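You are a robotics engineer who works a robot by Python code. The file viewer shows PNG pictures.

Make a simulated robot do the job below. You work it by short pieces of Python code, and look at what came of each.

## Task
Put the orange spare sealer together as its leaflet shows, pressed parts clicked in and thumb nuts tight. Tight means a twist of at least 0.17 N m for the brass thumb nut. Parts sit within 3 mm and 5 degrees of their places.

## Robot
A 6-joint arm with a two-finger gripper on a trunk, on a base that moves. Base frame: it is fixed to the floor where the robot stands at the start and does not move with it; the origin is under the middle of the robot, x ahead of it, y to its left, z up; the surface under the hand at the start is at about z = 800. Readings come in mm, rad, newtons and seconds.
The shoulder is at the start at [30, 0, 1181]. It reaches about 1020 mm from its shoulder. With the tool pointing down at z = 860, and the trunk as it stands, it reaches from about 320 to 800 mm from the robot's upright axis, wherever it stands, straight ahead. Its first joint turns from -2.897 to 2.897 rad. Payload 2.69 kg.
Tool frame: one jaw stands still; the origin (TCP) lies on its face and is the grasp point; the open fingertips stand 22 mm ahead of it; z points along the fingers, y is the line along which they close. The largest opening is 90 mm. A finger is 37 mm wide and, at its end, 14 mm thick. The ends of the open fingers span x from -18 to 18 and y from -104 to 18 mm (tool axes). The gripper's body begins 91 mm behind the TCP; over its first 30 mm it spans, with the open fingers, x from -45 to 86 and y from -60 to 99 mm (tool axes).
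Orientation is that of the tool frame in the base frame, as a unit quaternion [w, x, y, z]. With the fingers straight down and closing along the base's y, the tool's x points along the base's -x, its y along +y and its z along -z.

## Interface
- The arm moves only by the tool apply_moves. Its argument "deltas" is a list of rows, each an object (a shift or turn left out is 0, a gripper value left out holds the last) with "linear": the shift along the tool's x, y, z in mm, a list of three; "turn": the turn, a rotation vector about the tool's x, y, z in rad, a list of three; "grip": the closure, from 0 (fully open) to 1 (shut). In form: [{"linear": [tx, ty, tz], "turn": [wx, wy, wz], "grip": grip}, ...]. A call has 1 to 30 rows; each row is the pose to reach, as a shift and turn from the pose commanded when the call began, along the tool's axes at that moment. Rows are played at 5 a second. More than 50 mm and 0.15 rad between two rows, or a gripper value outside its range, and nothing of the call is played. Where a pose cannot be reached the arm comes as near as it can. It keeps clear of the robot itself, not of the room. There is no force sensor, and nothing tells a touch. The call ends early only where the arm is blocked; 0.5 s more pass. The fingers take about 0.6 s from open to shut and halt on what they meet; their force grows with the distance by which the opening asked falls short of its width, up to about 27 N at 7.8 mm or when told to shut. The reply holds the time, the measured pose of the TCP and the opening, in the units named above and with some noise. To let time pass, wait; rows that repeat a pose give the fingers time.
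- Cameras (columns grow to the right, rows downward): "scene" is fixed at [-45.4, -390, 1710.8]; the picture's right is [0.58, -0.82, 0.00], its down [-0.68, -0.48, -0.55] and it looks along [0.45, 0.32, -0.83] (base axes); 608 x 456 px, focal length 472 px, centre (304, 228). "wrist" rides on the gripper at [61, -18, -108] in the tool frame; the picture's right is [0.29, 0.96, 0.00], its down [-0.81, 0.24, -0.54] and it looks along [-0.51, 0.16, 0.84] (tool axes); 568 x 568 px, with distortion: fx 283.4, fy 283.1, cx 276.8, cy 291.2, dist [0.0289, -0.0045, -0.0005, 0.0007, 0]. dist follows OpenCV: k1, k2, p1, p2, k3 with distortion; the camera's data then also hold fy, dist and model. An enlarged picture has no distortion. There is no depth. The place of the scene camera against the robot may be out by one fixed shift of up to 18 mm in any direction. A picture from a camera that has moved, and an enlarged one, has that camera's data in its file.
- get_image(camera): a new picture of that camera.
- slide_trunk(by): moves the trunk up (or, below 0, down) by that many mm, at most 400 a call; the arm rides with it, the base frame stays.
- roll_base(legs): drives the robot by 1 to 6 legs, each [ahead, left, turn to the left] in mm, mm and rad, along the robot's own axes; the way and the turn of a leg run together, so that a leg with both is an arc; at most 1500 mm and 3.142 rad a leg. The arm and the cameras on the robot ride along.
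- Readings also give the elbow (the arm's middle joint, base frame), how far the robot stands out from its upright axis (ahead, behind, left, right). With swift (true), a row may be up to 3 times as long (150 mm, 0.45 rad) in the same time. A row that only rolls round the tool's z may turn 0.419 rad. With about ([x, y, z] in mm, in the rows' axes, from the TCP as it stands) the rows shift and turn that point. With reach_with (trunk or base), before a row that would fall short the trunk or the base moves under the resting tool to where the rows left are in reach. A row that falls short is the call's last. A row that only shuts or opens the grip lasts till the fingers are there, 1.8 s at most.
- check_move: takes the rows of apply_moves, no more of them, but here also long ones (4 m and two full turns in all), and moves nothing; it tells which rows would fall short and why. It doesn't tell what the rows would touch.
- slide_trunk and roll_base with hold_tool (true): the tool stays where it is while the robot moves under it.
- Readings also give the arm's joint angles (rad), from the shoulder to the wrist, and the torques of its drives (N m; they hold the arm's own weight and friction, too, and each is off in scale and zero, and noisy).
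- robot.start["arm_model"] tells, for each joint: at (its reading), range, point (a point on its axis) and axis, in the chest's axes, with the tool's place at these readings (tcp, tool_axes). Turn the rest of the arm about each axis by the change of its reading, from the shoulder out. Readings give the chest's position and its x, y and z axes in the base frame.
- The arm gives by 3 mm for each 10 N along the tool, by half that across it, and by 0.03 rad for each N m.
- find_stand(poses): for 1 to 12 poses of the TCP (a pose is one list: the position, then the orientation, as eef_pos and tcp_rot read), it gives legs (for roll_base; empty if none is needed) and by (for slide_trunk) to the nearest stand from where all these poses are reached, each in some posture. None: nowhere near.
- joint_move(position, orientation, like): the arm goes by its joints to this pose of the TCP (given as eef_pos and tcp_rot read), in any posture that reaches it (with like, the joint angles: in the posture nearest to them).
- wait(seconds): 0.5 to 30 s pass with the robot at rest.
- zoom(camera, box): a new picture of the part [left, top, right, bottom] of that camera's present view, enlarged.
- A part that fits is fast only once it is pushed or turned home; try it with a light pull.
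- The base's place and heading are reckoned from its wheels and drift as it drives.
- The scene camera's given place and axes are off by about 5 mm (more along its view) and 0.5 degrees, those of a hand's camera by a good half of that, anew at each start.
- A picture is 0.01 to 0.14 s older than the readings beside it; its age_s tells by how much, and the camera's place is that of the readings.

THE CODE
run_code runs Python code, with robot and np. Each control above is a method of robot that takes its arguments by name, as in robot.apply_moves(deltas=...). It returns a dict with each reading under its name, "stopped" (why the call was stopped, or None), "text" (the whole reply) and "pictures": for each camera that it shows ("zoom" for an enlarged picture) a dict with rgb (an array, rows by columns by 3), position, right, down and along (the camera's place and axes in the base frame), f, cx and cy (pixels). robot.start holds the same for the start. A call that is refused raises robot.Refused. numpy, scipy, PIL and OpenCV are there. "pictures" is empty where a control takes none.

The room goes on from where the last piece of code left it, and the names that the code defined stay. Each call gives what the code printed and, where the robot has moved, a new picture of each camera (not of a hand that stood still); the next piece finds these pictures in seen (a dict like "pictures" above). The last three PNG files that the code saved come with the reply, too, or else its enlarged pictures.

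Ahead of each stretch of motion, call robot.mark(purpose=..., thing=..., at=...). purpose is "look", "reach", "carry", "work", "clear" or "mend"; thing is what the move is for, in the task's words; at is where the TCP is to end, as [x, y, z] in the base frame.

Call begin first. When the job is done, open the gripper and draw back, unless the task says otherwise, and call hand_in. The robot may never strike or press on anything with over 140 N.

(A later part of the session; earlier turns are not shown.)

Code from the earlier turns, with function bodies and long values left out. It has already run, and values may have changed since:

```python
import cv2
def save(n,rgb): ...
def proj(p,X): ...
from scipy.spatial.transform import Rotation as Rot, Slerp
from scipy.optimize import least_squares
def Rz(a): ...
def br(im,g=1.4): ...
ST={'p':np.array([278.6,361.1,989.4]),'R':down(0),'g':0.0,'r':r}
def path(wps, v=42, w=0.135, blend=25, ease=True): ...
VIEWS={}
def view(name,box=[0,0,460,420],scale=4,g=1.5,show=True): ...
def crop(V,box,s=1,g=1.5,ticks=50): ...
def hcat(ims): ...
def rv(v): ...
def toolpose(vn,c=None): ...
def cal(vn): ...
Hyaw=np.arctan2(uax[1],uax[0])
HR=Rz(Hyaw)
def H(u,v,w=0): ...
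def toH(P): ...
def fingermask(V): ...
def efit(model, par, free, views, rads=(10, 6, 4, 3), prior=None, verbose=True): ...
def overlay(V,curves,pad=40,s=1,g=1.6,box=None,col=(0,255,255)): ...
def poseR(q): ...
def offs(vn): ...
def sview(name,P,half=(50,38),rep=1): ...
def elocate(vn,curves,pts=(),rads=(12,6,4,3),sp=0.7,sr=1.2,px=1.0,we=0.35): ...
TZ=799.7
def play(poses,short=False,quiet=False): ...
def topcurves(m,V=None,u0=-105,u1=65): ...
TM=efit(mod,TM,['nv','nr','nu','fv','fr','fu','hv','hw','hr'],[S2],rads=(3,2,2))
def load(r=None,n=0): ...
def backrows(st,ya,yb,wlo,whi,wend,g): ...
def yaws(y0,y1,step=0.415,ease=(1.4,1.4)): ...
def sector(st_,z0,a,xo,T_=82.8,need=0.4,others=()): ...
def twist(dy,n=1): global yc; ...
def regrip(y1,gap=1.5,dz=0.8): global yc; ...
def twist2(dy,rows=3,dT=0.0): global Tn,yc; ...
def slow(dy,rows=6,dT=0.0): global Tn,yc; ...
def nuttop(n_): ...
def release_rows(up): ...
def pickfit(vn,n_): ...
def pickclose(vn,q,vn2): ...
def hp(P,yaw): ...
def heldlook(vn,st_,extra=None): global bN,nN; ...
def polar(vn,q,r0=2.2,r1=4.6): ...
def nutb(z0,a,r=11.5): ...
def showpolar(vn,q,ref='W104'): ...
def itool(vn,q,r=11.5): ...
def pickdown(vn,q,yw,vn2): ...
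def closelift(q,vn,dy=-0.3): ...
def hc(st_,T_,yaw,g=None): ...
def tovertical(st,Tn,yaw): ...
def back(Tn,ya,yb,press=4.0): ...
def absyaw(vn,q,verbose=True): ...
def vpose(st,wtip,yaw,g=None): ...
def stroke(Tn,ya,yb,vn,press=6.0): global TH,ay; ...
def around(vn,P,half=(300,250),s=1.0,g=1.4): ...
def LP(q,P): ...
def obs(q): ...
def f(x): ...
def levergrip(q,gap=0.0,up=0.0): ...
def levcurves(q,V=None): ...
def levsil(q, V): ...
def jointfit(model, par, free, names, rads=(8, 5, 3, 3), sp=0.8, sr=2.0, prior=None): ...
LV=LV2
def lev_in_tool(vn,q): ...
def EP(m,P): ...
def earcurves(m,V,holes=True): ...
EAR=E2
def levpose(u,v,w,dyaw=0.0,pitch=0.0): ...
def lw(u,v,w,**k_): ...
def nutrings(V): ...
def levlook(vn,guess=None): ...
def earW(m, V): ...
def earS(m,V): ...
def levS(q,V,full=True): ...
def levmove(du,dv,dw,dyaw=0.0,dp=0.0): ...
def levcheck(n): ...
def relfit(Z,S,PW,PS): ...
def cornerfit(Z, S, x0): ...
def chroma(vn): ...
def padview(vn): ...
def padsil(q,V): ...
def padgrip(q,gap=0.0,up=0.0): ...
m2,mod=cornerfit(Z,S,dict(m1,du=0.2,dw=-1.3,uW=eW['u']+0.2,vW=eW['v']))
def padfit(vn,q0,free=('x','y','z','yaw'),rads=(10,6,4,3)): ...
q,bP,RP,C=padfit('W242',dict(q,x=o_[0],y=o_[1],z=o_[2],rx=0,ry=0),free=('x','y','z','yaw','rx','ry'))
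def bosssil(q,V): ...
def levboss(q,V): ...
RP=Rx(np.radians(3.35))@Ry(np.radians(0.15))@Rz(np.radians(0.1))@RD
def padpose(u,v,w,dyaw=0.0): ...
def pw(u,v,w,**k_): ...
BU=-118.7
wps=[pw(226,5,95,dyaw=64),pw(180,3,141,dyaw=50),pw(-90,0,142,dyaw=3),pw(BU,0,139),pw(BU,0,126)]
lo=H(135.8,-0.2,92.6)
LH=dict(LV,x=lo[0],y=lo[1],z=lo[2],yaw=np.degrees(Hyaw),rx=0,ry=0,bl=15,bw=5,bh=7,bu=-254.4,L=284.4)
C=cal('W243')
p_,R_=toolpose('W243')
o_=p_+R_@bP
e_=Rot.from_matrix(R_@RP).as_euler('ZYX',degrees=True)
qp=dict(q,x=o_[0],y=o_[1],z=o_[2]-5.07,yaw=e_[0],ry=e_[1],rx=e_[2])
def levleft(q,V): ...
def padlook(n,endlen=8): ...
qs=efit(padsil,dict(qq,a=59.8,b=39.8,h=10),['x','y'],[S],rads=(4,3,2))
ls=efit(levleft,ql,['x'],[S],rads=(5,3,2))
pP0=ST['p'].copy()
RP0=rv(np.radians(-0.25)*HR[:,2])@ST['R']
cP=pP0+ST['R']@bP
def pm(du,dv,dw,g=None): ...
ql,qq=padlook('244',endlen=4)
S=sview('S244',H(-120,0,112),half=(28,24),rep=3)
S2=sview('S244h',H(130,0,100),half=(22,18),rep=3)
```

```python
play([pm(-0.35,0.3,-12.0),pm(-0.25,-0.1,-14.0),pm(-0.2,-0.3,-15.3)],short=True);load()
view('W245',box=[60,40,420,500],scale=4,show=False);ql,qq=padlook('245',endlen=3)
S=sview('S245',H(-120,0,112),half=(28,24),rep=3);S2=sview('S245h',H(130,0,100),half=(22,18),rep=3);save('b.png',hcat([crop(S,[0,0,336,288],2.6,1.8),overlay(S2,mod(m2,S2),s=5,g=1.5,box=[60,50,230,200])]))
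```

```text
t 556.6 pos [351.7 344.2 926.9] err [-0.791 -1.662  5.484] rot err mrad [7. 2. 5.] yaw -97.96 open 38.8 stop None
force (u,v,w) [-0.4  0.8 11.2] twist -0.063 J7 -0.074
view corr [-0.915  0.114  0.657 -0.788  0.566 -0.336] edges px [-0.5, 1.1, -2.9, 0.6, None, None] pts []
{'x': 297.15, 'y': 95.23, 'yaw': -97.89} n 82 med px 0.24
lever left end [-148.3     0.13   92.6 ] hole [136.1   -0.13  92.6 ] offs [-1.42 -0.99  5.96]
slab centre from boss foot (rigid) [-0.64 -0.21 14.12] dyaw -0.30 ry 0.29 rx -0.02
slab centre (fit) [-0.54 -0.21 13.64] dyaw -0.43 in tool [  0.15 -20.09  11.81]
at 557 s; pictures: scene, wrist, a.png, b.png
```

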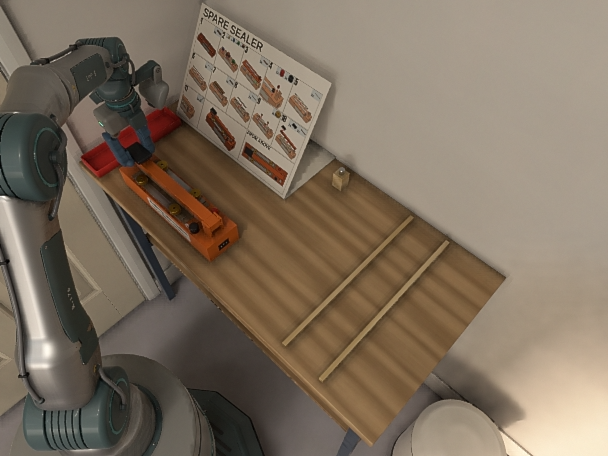

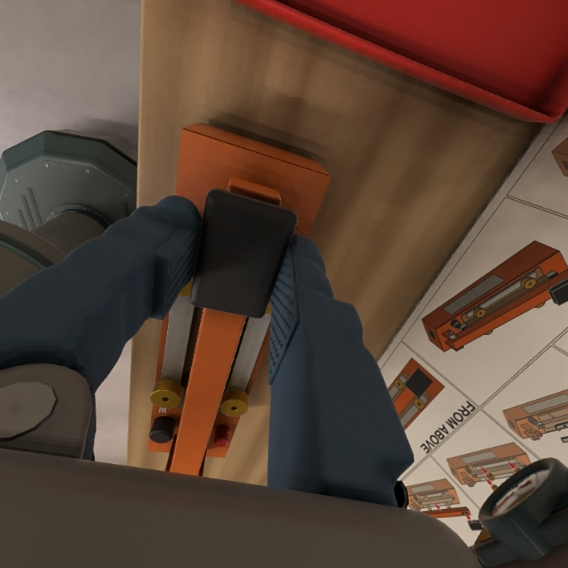

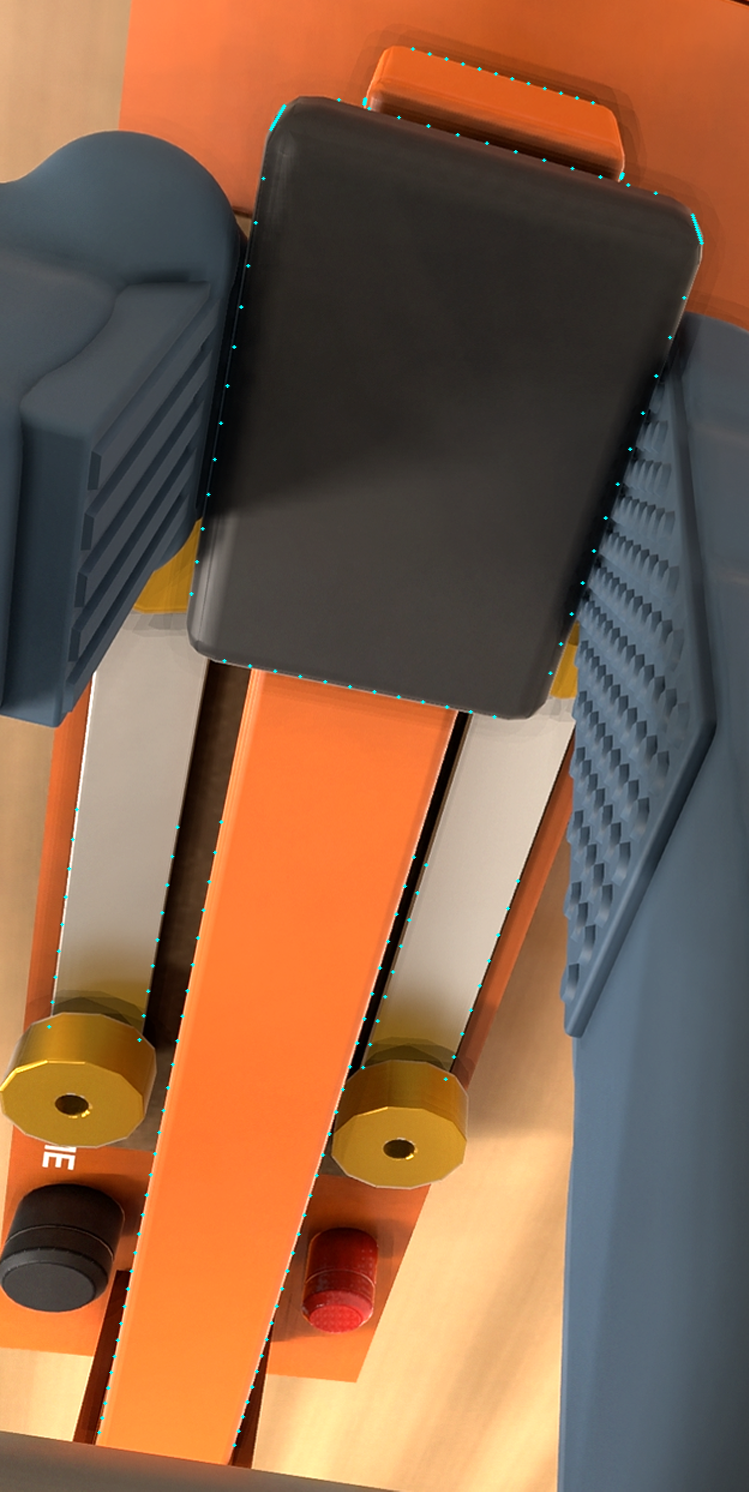

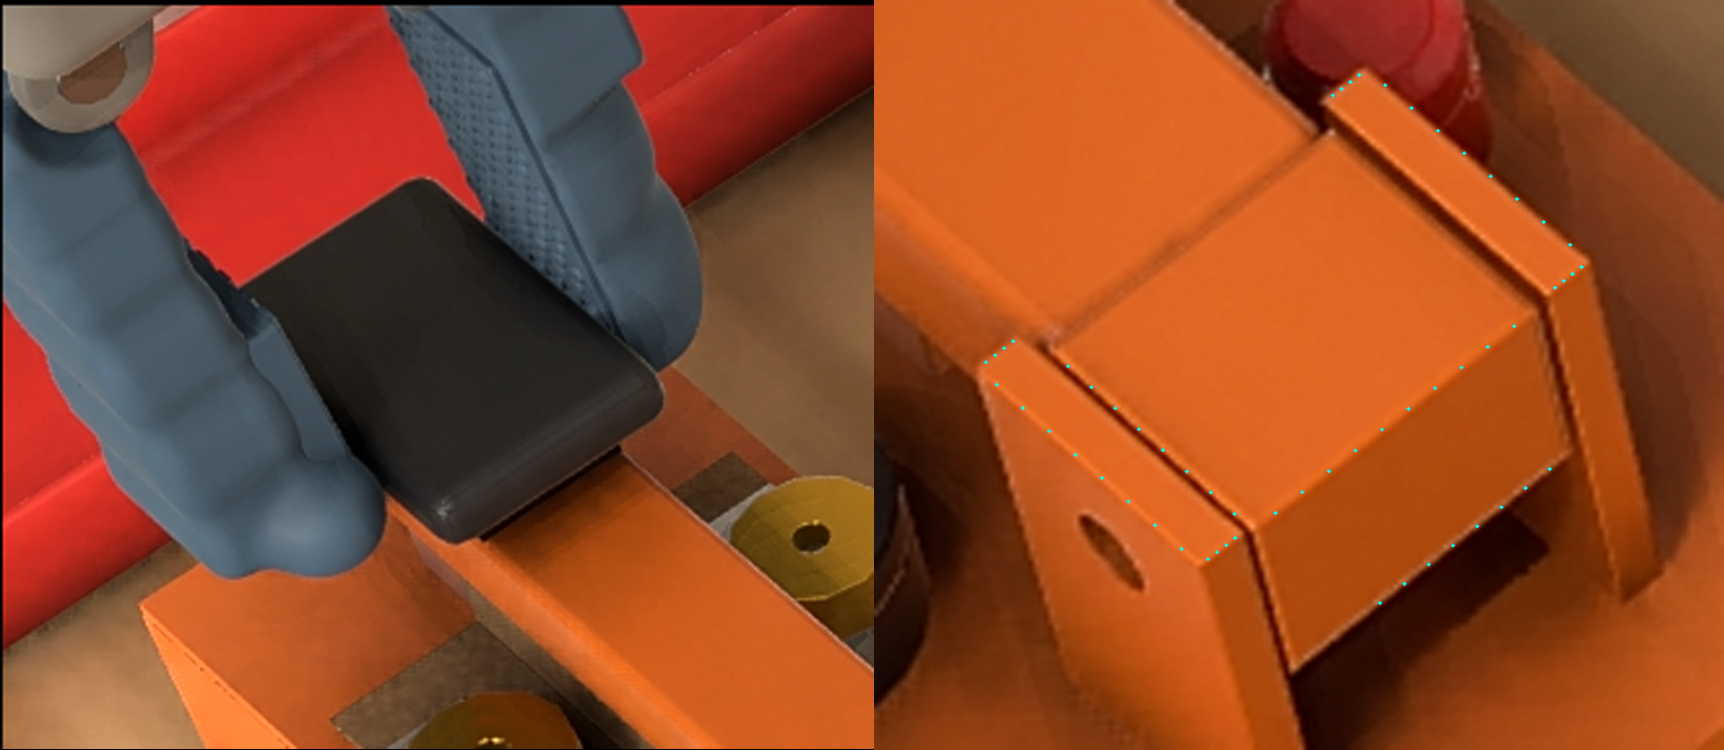

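```python
play([pm(-0.1,-0.6,-17.5),pm(0.0,-1.0,-19.5),pm(0.05,-1.15,-20.5)],short=True);load()
view('W246',box=[60,40,420,500],scale=4,show=False);ql,qq=padlook('246',endlen=3)
S=sview('S246',H(-120,0,112),half=(28,24),rep=3);S2=sview('S246h',H(130,0,100),half=(22,18),rep=3);save('b.png',hcat([crop(S,[0,0,336,288],2.6,1.8),overlay(S2,mod(m2,S2),s=5,g=1.5,box=[60,50,230,200])]))
```

```text
t 557.4 pos [351.5 344.2 926.8] err [-0.115 -1.53  10.584] rot err mrad [7. 2. 5.] yaw -97.96 open 38.8 stop None
force (u,v,w) [-0.6  2.2 25. ] twist 0.025 J7 0.006
view corr [-0.897  0.113  0.655 -0.783  0.553 -0.302] edges px [-0.5, 1.1, -2.9, 0.6, None, None] pts []
{'x': 297.13, 'y': 95.23, 'yaw': -97.86} n 82 med px 0.24
lever left end [-148.31   -0.04   92.6 ] hole [136.09  -0.16  92.6 ] offs [-0.71 -0.85 11.08]
slab centre from boss foot (rigid) [-0.62 -0.23 14.03] dyaw -0.31 ry 0.33 rx -0.02
slab centre (fit) [-0.51 -0.24 13.57] dyaw -0.46 in tool [  0.14 -20.1   11.79]
at 557 s; pictures: scene, wrist, a.png, b.png
```

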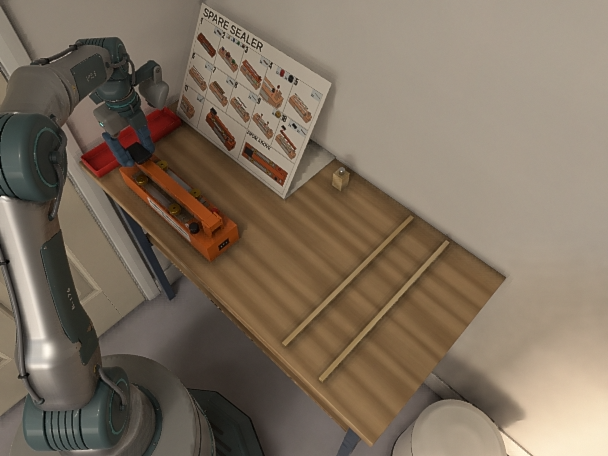

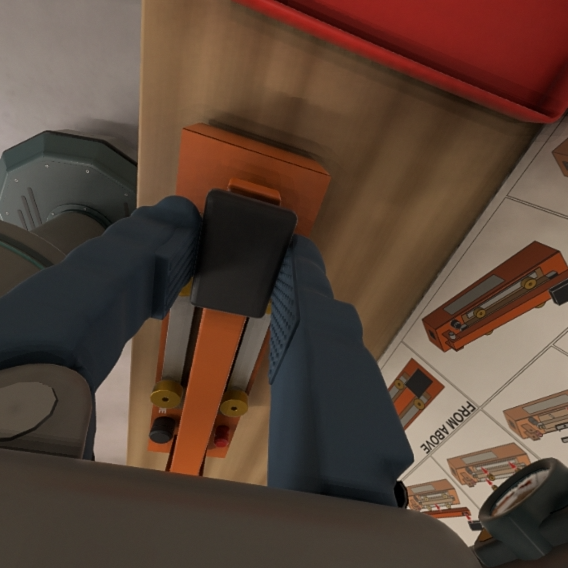

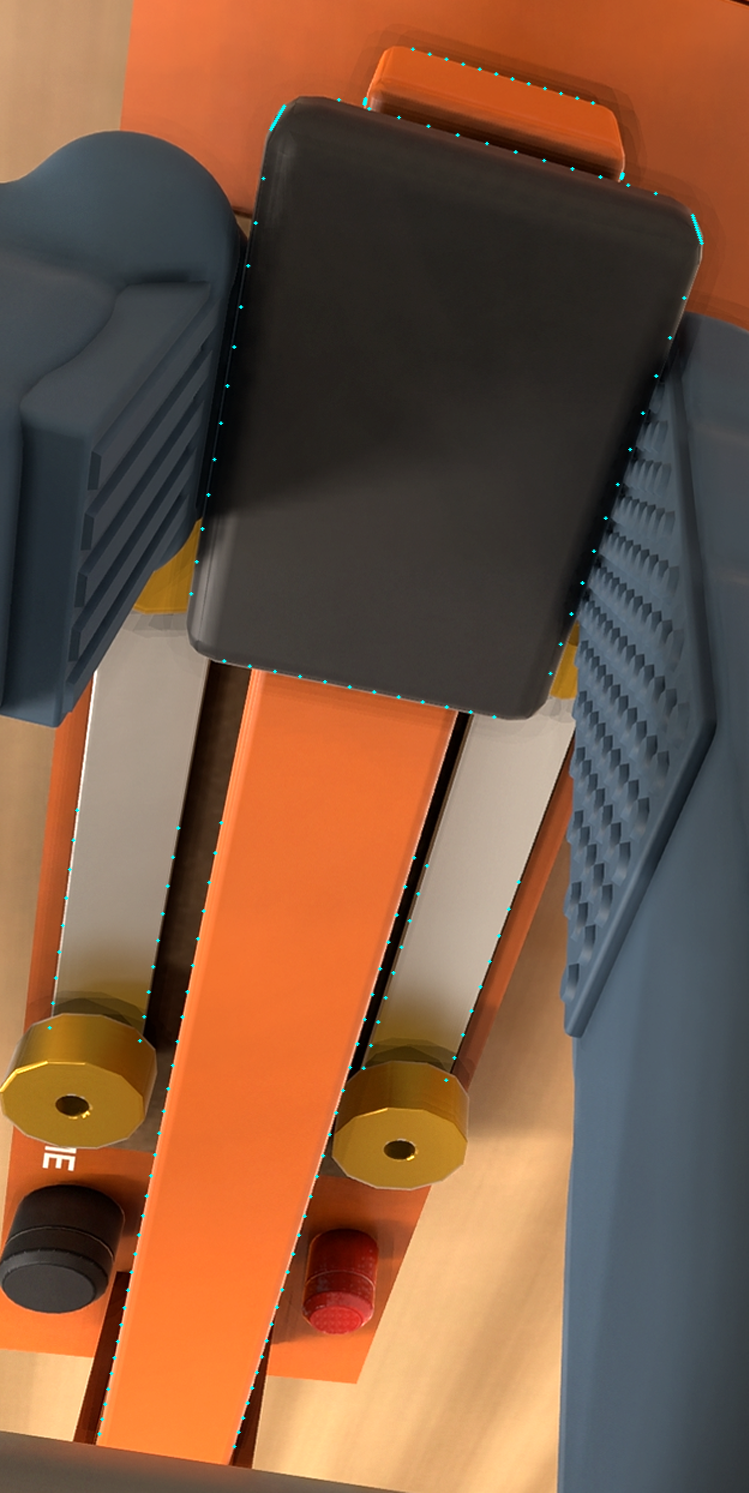

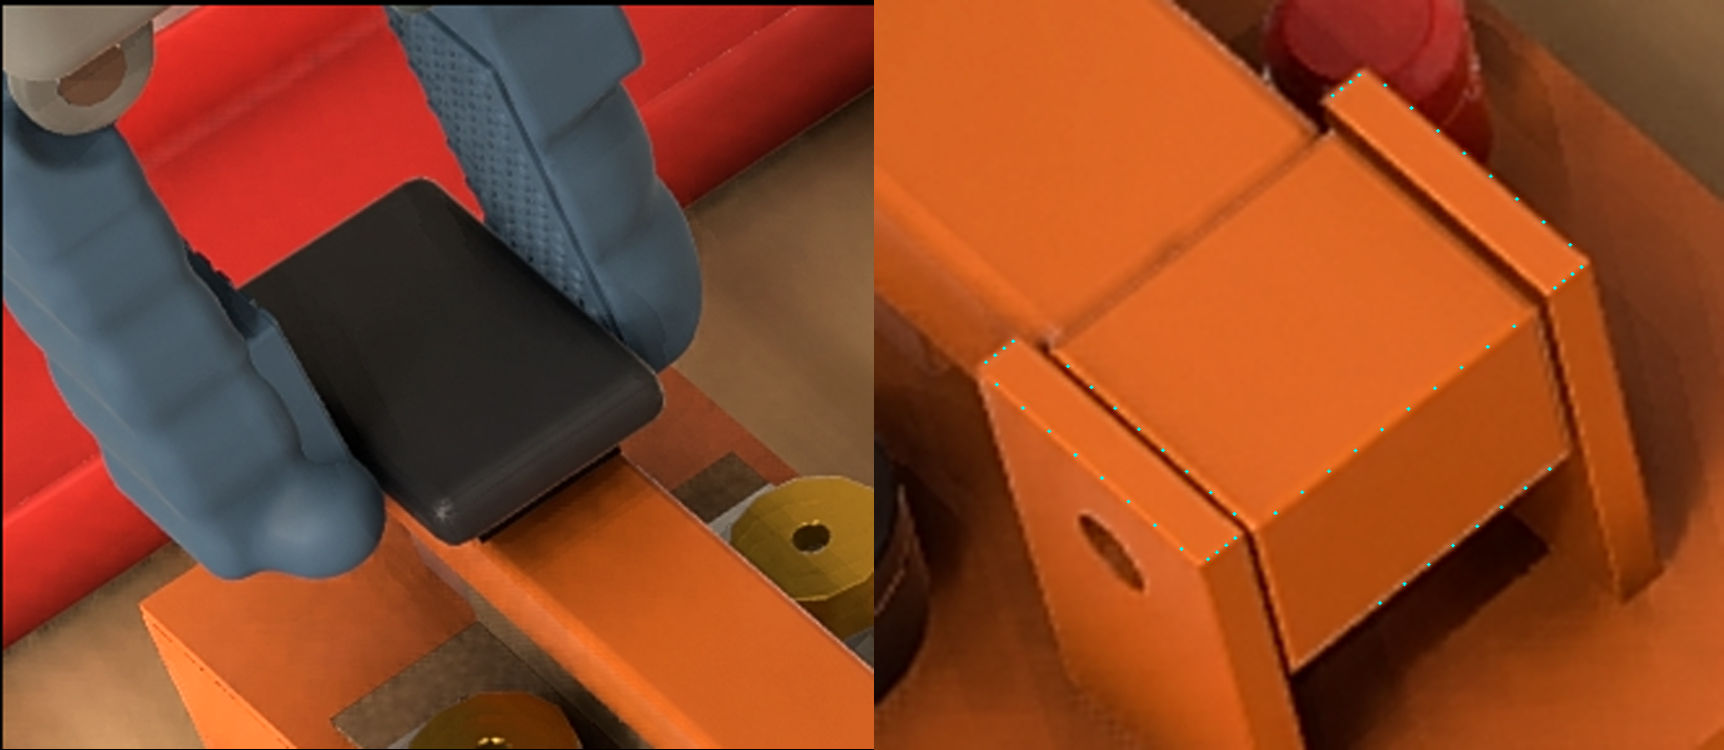

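```python
play([pm(-0.2,-0.4,-16),pm(-0.45,0.3,-11.5),pm(-0.55,0.4,-9.3),pm(-0.6,0.4,-8.2)],short=True);load()
view('W247',box=[60,40,420,500],scale=4,show=False);ql,qq=padlook('247',endlen=3)
S=sview('S247',H(-120,0,112),half=(28,24),rep=3);S2=sview('S247h',H(130,0,100),half=(22,18),rep=3);save('b.png',hcat([crop(S,[0,0,336,288],2.6,1.8),overlay(S2,mod(m2,S2),s=5,g=1.5,box=[60,50,230,200])]))
c2=proj(cal('W246'),H(-150,0,100)[None])[0].astype(int);bx=[c2[0]-200,c2[1]-110,c2[0]+200,c2[1]+130]
save('a.png',hcat([crop(cal('W246'),bx,2.2,1.8),crop(cal('W247'),bx,2.2,1.8)]))
```

```text
t 558.7 pos [351.4 344.2 928.9] err [-1.839 -1.962  0.384] rot err mrad [13. -1.  5.] yaw -97.97 open 38.8 stop None
force (u,v,w) [-1.2  0.2 -3.3] twist 0.007 J7 -0.014
view corr [ 0.265 -0.024  0.499 -0.625 -0.027  1.111] edges px [-0.3, 1.2, -2.7, 0.6, None, None] pts []
{'x': 297.96, 'y': 94.79, 'yaw': -97.75} n 82 med px 0.57
lever left end [-147.97    0.31   92.6 ] hole [136.43   0.73  92.6 ] offs [-1.86 -1.39  0.63]
slab centre from boss foot (rigid) [-0.92 -0.13 15.85] dyaw -0.34 ry 0.53 rx 0.07
slab centre (fit) [-0.81 -0.2  15.43] dyaw -0.45 in tool [  0.13 -20.16  11.75]
at 559 s; pictures: scene, wrist, b.png, a.png
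```

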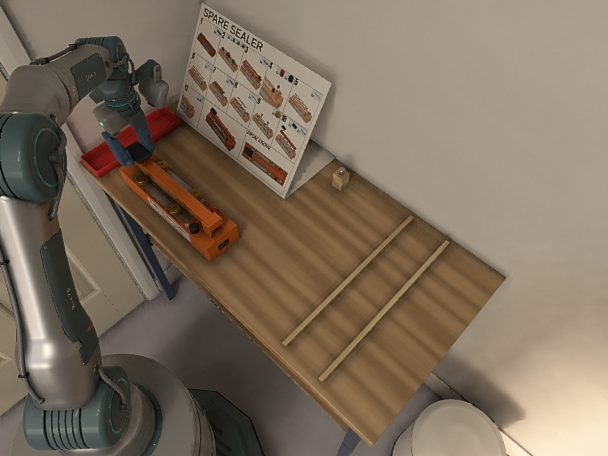

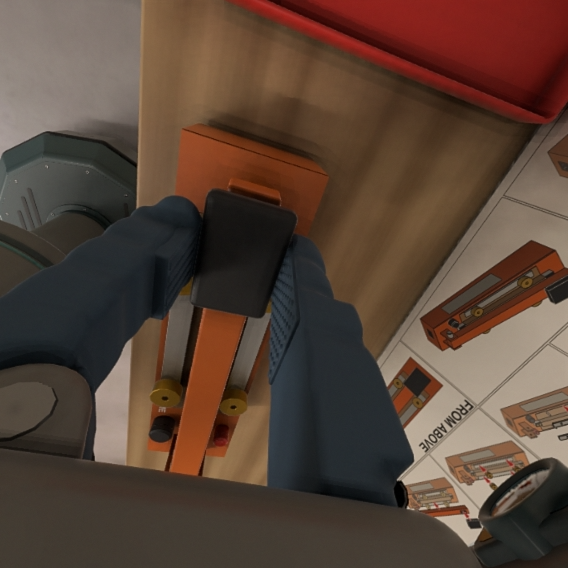

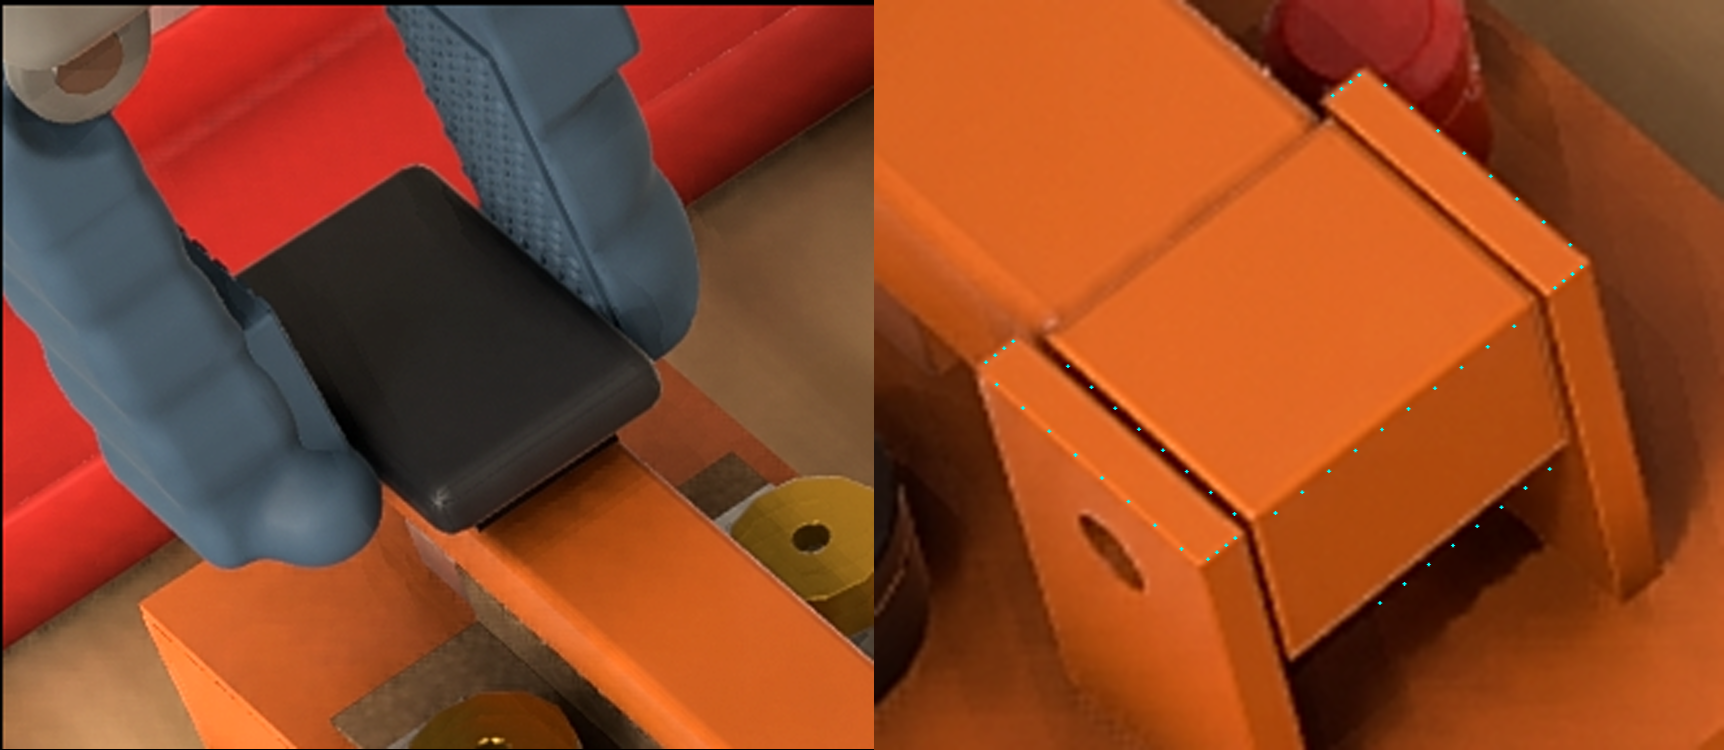

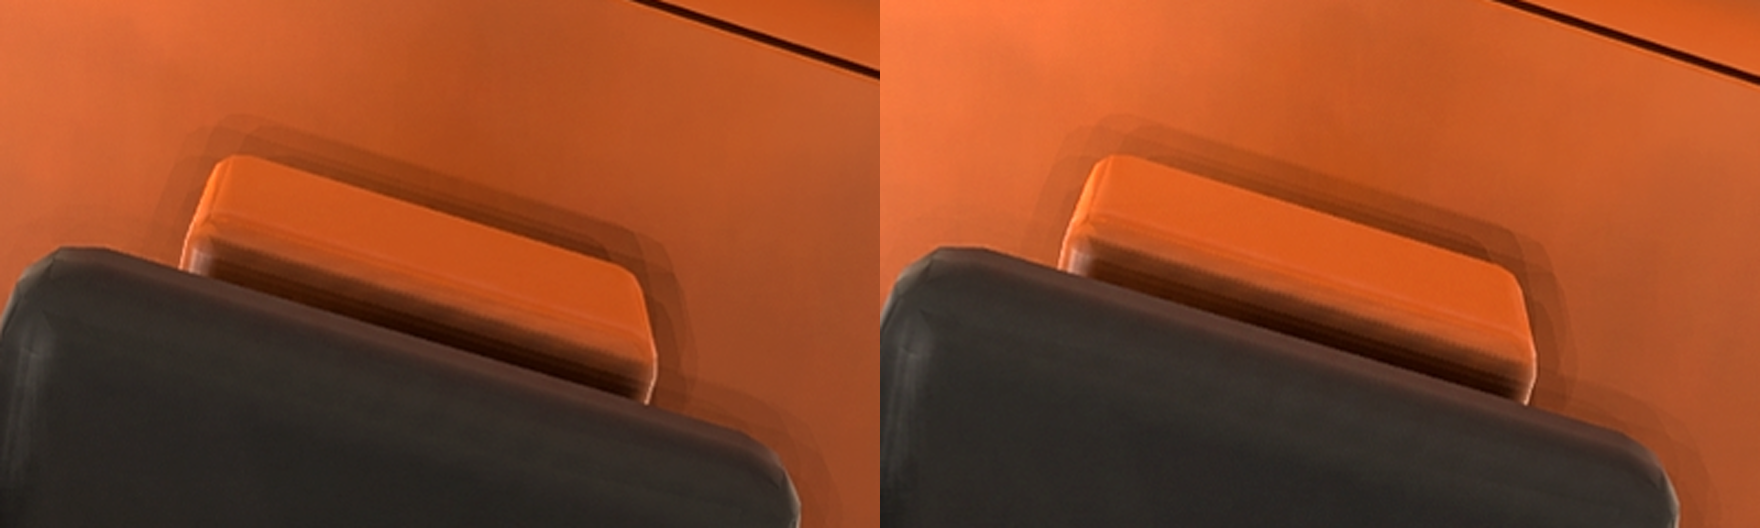

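```python
play([pm(-0.6,0.4,-10.3),pm(-0.6,0.35,-11.7)],short=True);load()
S2=sview('S248h',H(130,0,100),half=(22,18),rep=4)
def modS(m,V): return [c for c in mod(dict(m,uW=0,vW=0),V)]
for n in ('S239','S244h','S246h','S248h'):
    print(n,end=' ');m3=efit(modS,m2,['du','dv','uS','vS'],[cal(n)],rads=(3,2,2))
save('b.png',overlay(S2,mod(m3,S2),s=8,g=1.5,box=[60,50,230,200]))
```

```text
t 559.4 pos [351.8 345.  926.7] err [-1.389 -1.169  1.684] rot err mrad [6. 0. 5.] yaw -97.95 open 38.8 stop None
force (u,v,w) [-0.4  1.  -0.3] twist 0.008 J7 0.006
S239 {'du': 0.59, 'dv': 0.26, 'uS': 135.24, 'vS': 0.32} n 58 med px 0.29
S244h {'du': 0.74, 'dv': 0.35, 'uS': 135.23, 'vS': 0.34} n 58 med px 0.35
S246h {'du': 0.83, 'dv': 0.2, 'uS': 135.22, 'vS': 0.33} n 58 med px 0.33
S248h {'du': 0.59, 'dv': 0.16, 'uS': 135.23, 'vS': 0.33} n 58 med px 0.33
at 559 s; pictures: scene, wrist, b.png
```

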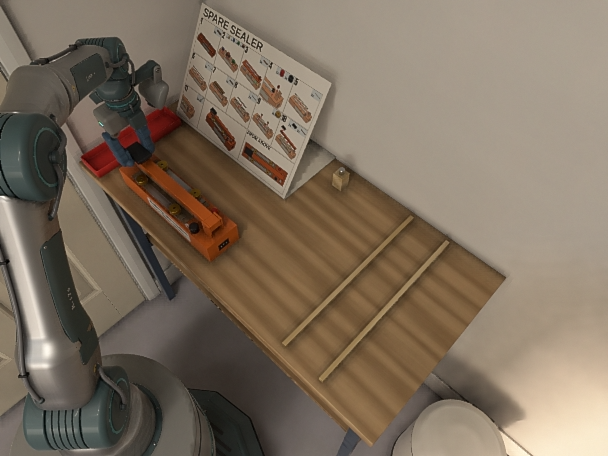

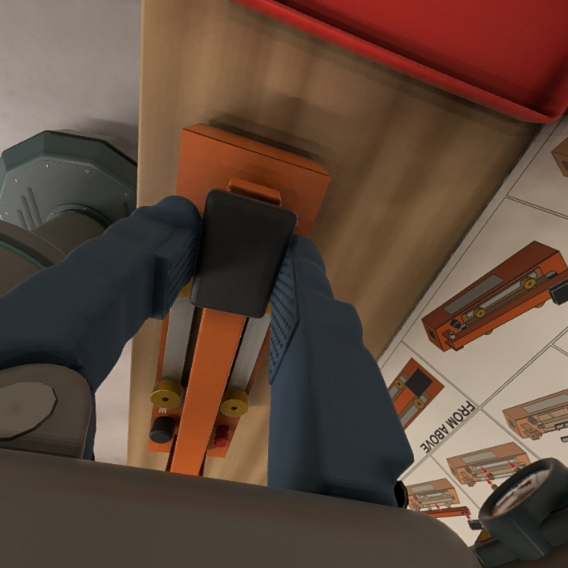

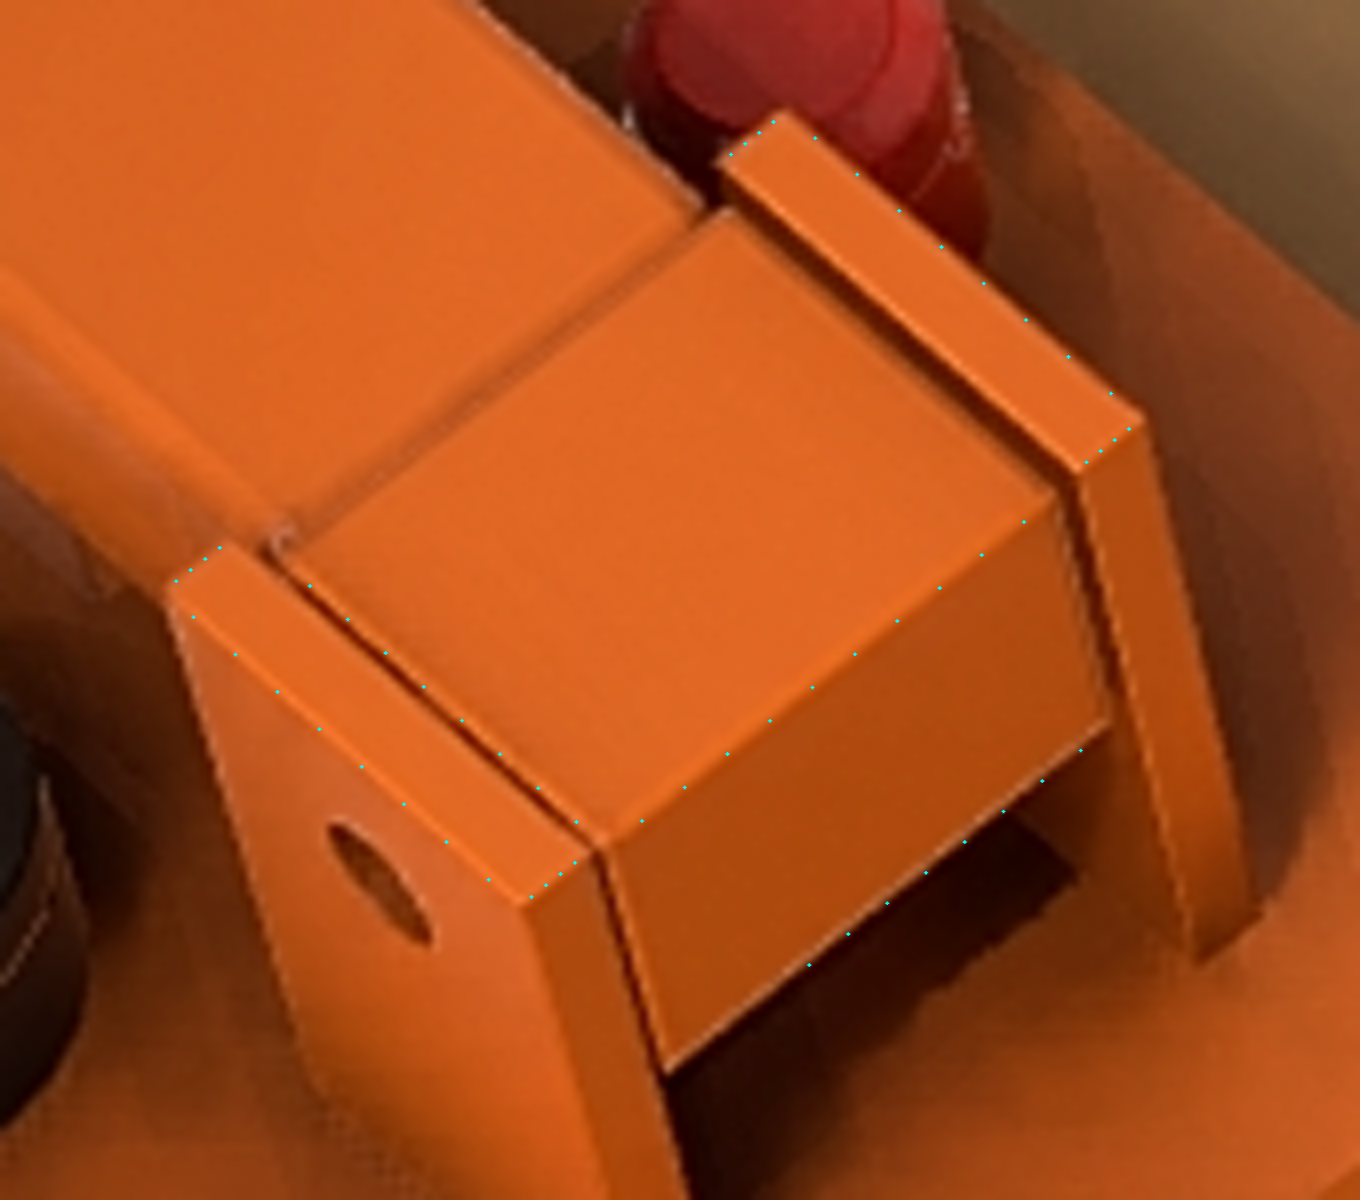

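```python
SP=sview('Spin',[600,-35,850],half=(18,20),rep=4)
c_=np.array([600,-35,860.]);cand=[]
for vn in VIEWS:
    if vn[0] in 'WTG' and 'cmd' in VIEWS[vn] and '#' not in vn:
        C=cal(vn);d_=c_-C['position'];uv=proj(C,c_[None])[0];h,w=C['rgb'].shape[:2]
        if d_@C['along']>0 and 30<uv[0]<w-30 and 30<uv[1]<h-30 and fingermask(VIEWS[vn])[int(uv[1]),int(uv[0])]==0:
            cand.append((round(float(C['f']/(d_@C['along'])),1),round(float(np.degrees(np.arcsin(-d_[2]/np.linalg.norm(d_))))),round(float(np.degrees(np.arctan2(d_[1],d_[0])))),vn))
cand.sort(reverse=True);print(cand[:20])
save('a.png',hcat([cv2.resize(br(SP['rgb'],1.3),None,fx=3,fy=3,interpolation=cv2.INTER_CUBIC)]+[around(c[3],c_,(150,200),1.8,1.3) for c in cand[:2]]))
save('b.png',hcat([around(c[3],c_,(120,160),2.4,1.3) for c in cand[2:5]]))
```

```text
[(6.8, 47, 13, 'W3'), (4.8, 31, 18, 'W35b'), (2.8, 17, -46, 'W49'), (2.8, 16, -39, 'W117'), (2.7, 16, -37, 'W116'), (2.4, 13, -50, 'W90'), (2.3, 14, -50, 'W89b'), (2.3, 14, -50, 'W89')]
W3 [0, 387, 197, 787]
W35b [501, 1055, 801, 1380]
W49 [1165, 1490, 1360, 1760]
W117 [1336, 1235, 1520, 1555]
W116 [1198, 1331, 1438, 1600]
at 559 s; pictures: a.png, b.png
```

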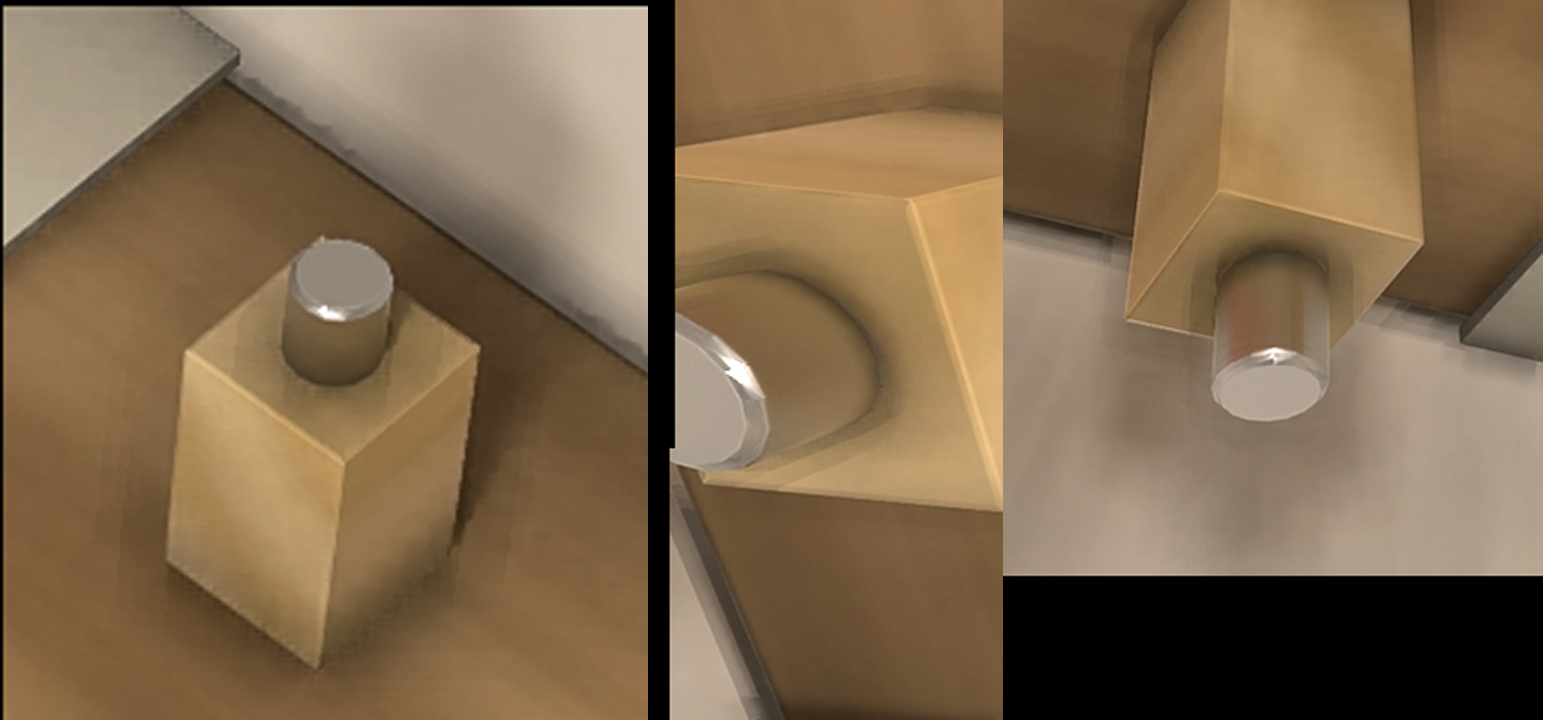

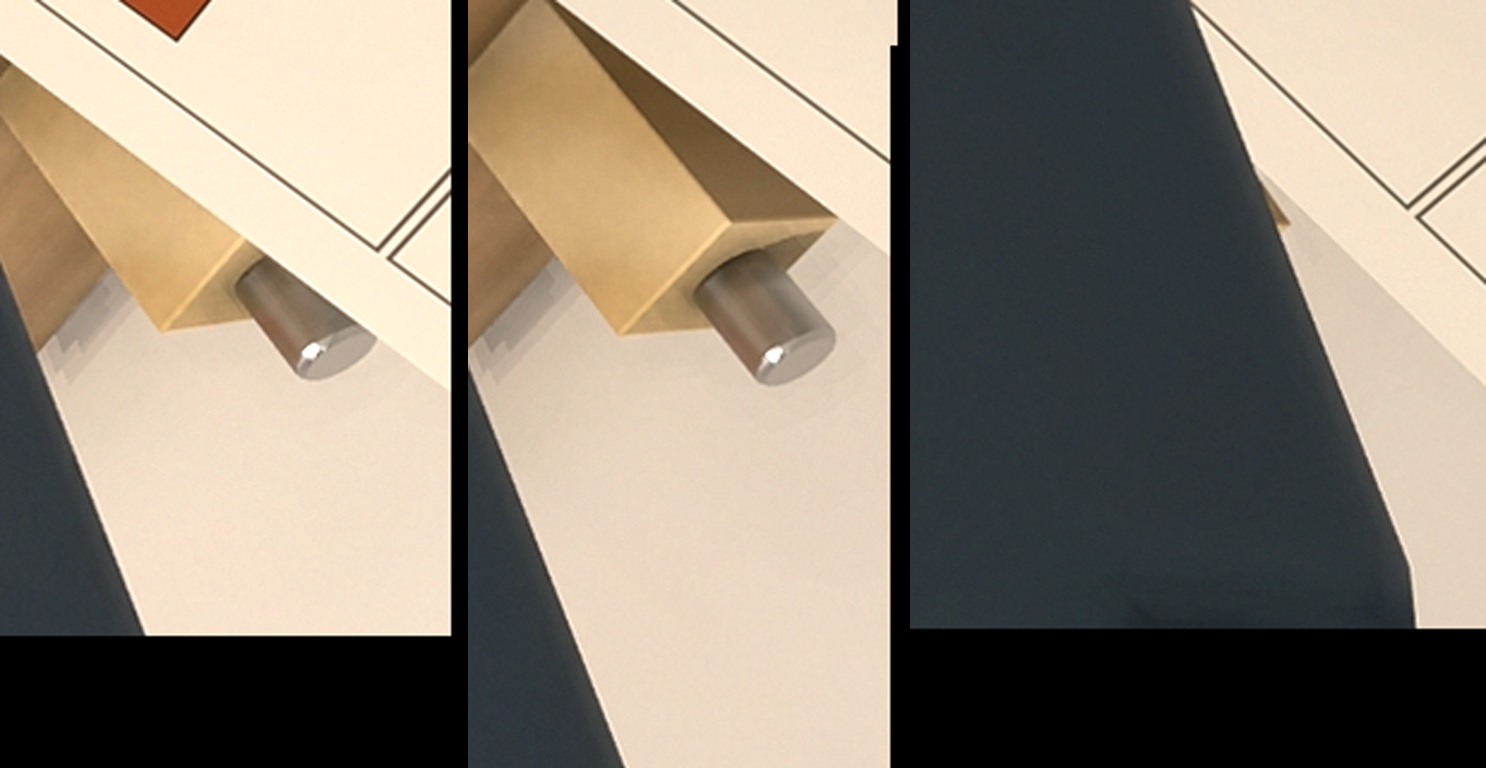

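```python
def circ(c,ax,r,a0=0,a1=2*np.pi,n=24,ref=None):
    ax=np.array(ax,float);ax/=np.linalg.norm(ax);ref=np.array([1.,0.1,0.2]) if ref is None else np.array(ref,float);e1=ref-ax*(ref@ax);e1/=np.linalg.norm(e1);e2=np.cross(ax,e1)
    a=np.linspace(a0,a1,n,endpoint=False);return np.array(c)+r*(np.cos(a)[:,None]*e1+np.sin(a)[:,None]*e2)
def cylsides(c0,c1,r,o,n=10):
    c0=np.array(c0);c1=np.array(c1);ax=(c1-c0)/np.linalg.norm(c1-c0);d=o-c0;d=d-ax*(d@ax);D=np.linalg.norm(d);d/=D;s=np.cross(ax,d);ca=r/D
    return [np.linspace(c0,c1,n)+r*(ca*d+sg*np.sqrt(1-ca*ca)*s) for sg in (-1,1)]
# hand-picked points: block top corners and the head's top centre
pts={'Spin':(3,(0,0),{'n':(345,463),'l':(187,351),'r':(480,348),'top':(342,272),'nb':(320,668),'lb':(167,560)}),
     'W35b':(1.8,(501-1003/1.8,1055),{'l':(1222,190),'n':None,'top':(1270,393)}),
     }
C=cal('W35b');o35=np.array([501-1003/1.8,1055]);C117=cal('W117');o117=np.array([1336-468/2.4,1235])
def blk(m,sx,sy,z): return np.array([m['x'],m['y'],z])+Rz(np.radians(m['yaw']))@[sx*m['s'],sy*m['s'],0]
def f(x):
    m=dict(zip(['x','y','yaw','s','zt','zh'],x));r=[]
    for P,uv in [(blk(m,-1,-1,m['zt']),(345,463)),(blk(m,-1,1,m['zt']),(187,351)),(blk(m,1,-1,m['zt']),(480,348)),(blk(m,0,0,m['zh']),(342,272)),(blk(m,-1,-1,TZ),(320,668)),(blk(m,-1,1,TZ),(167,560))]: r.append(proj(SP,P[None])[0]-np.array(uv)/3)
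    for P,uv in [(blk(m,-1,-1,m['zt']),(1222,190)),(blk(m,-1,1,m['zt']),(1423,243)),(blk(m,1,-1,m['zt']),(1126,319)),(blk(m,0,0,m['zh']),(1270,393))]: r.append(0.4*(proj(C,P[None])[0]-(np.array(uv)/1.8+o35)))
    for P,uv in [(blk(m,-1,1,m['zt']),(727,221)),(blk(m,-1,-1,m['zt']),(620,335)),(blk(m,1,1,m['zt']),(838,218)),(blk(m,0,0,m['zh']),(800,360))]: r.append(0.3*(proj(C117,P[None])[0]-(np.array(uv)/2.4+o117)))
    return np.concatenate(r)
s=least_squares(f,[600,-35,-8,15,853,870]);print(s.x.round(2),s.fun.round(1).tolist());BK=dict(zip(['x','y','yaw','s','zt','zh'],s.x))
ims=[]
for V,sc in ((SP,3),(C,1.8),(C117,2.4)):
    cur=cylsides(blk(BK,0,0,BK['zt']),blk(BK,0,0,BK['zh']-1.2),7,V['position'])+[circ(blk(BK,0,0,BK['zh']),(0,0,1),6),circ(blk(BK,0,0,BK['zt']),(0,0,1),7)]
    c2=proj(V,blk(BK,0,0,862)[None])[0].astype(int);hw=int(280/sc/1.3);h,w=V['rgb'].shape[:2];ims.append(overlay(V,cur,s=sc*1.3,g=1.3,box=[max(0,c2[0]-hw),max(0,c2[1]-hw),min(w,c2[0]+hw),min(h,c2[1]+hw)]))
save('a.png',hcat(ims))
V=VIEWS['S10'];save('b.png',hcat([crop(cal('S10'),[40,20,220,240],5,1.3),crop(cal('S10'),[600,520,740,660],6,1.5)]))
```

```text
[607.86 -32.55  -7.79  13.9  843.97 859.36] [-0.1, 0.2, 0.3, 0.2, 0.2, -0.3, 0.3, 0.8, -0.0, 0.3, 0.4, -0.5, 0.1, 0.3, 0.4, -0.1, 0.4, 0.1, 0.7, 0.5, 0.1, 0.0, -0.4, 0.1, 0.0, -0.4, -0.1, 0.4]
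at 559 s; pictures: a.png, b.png
```

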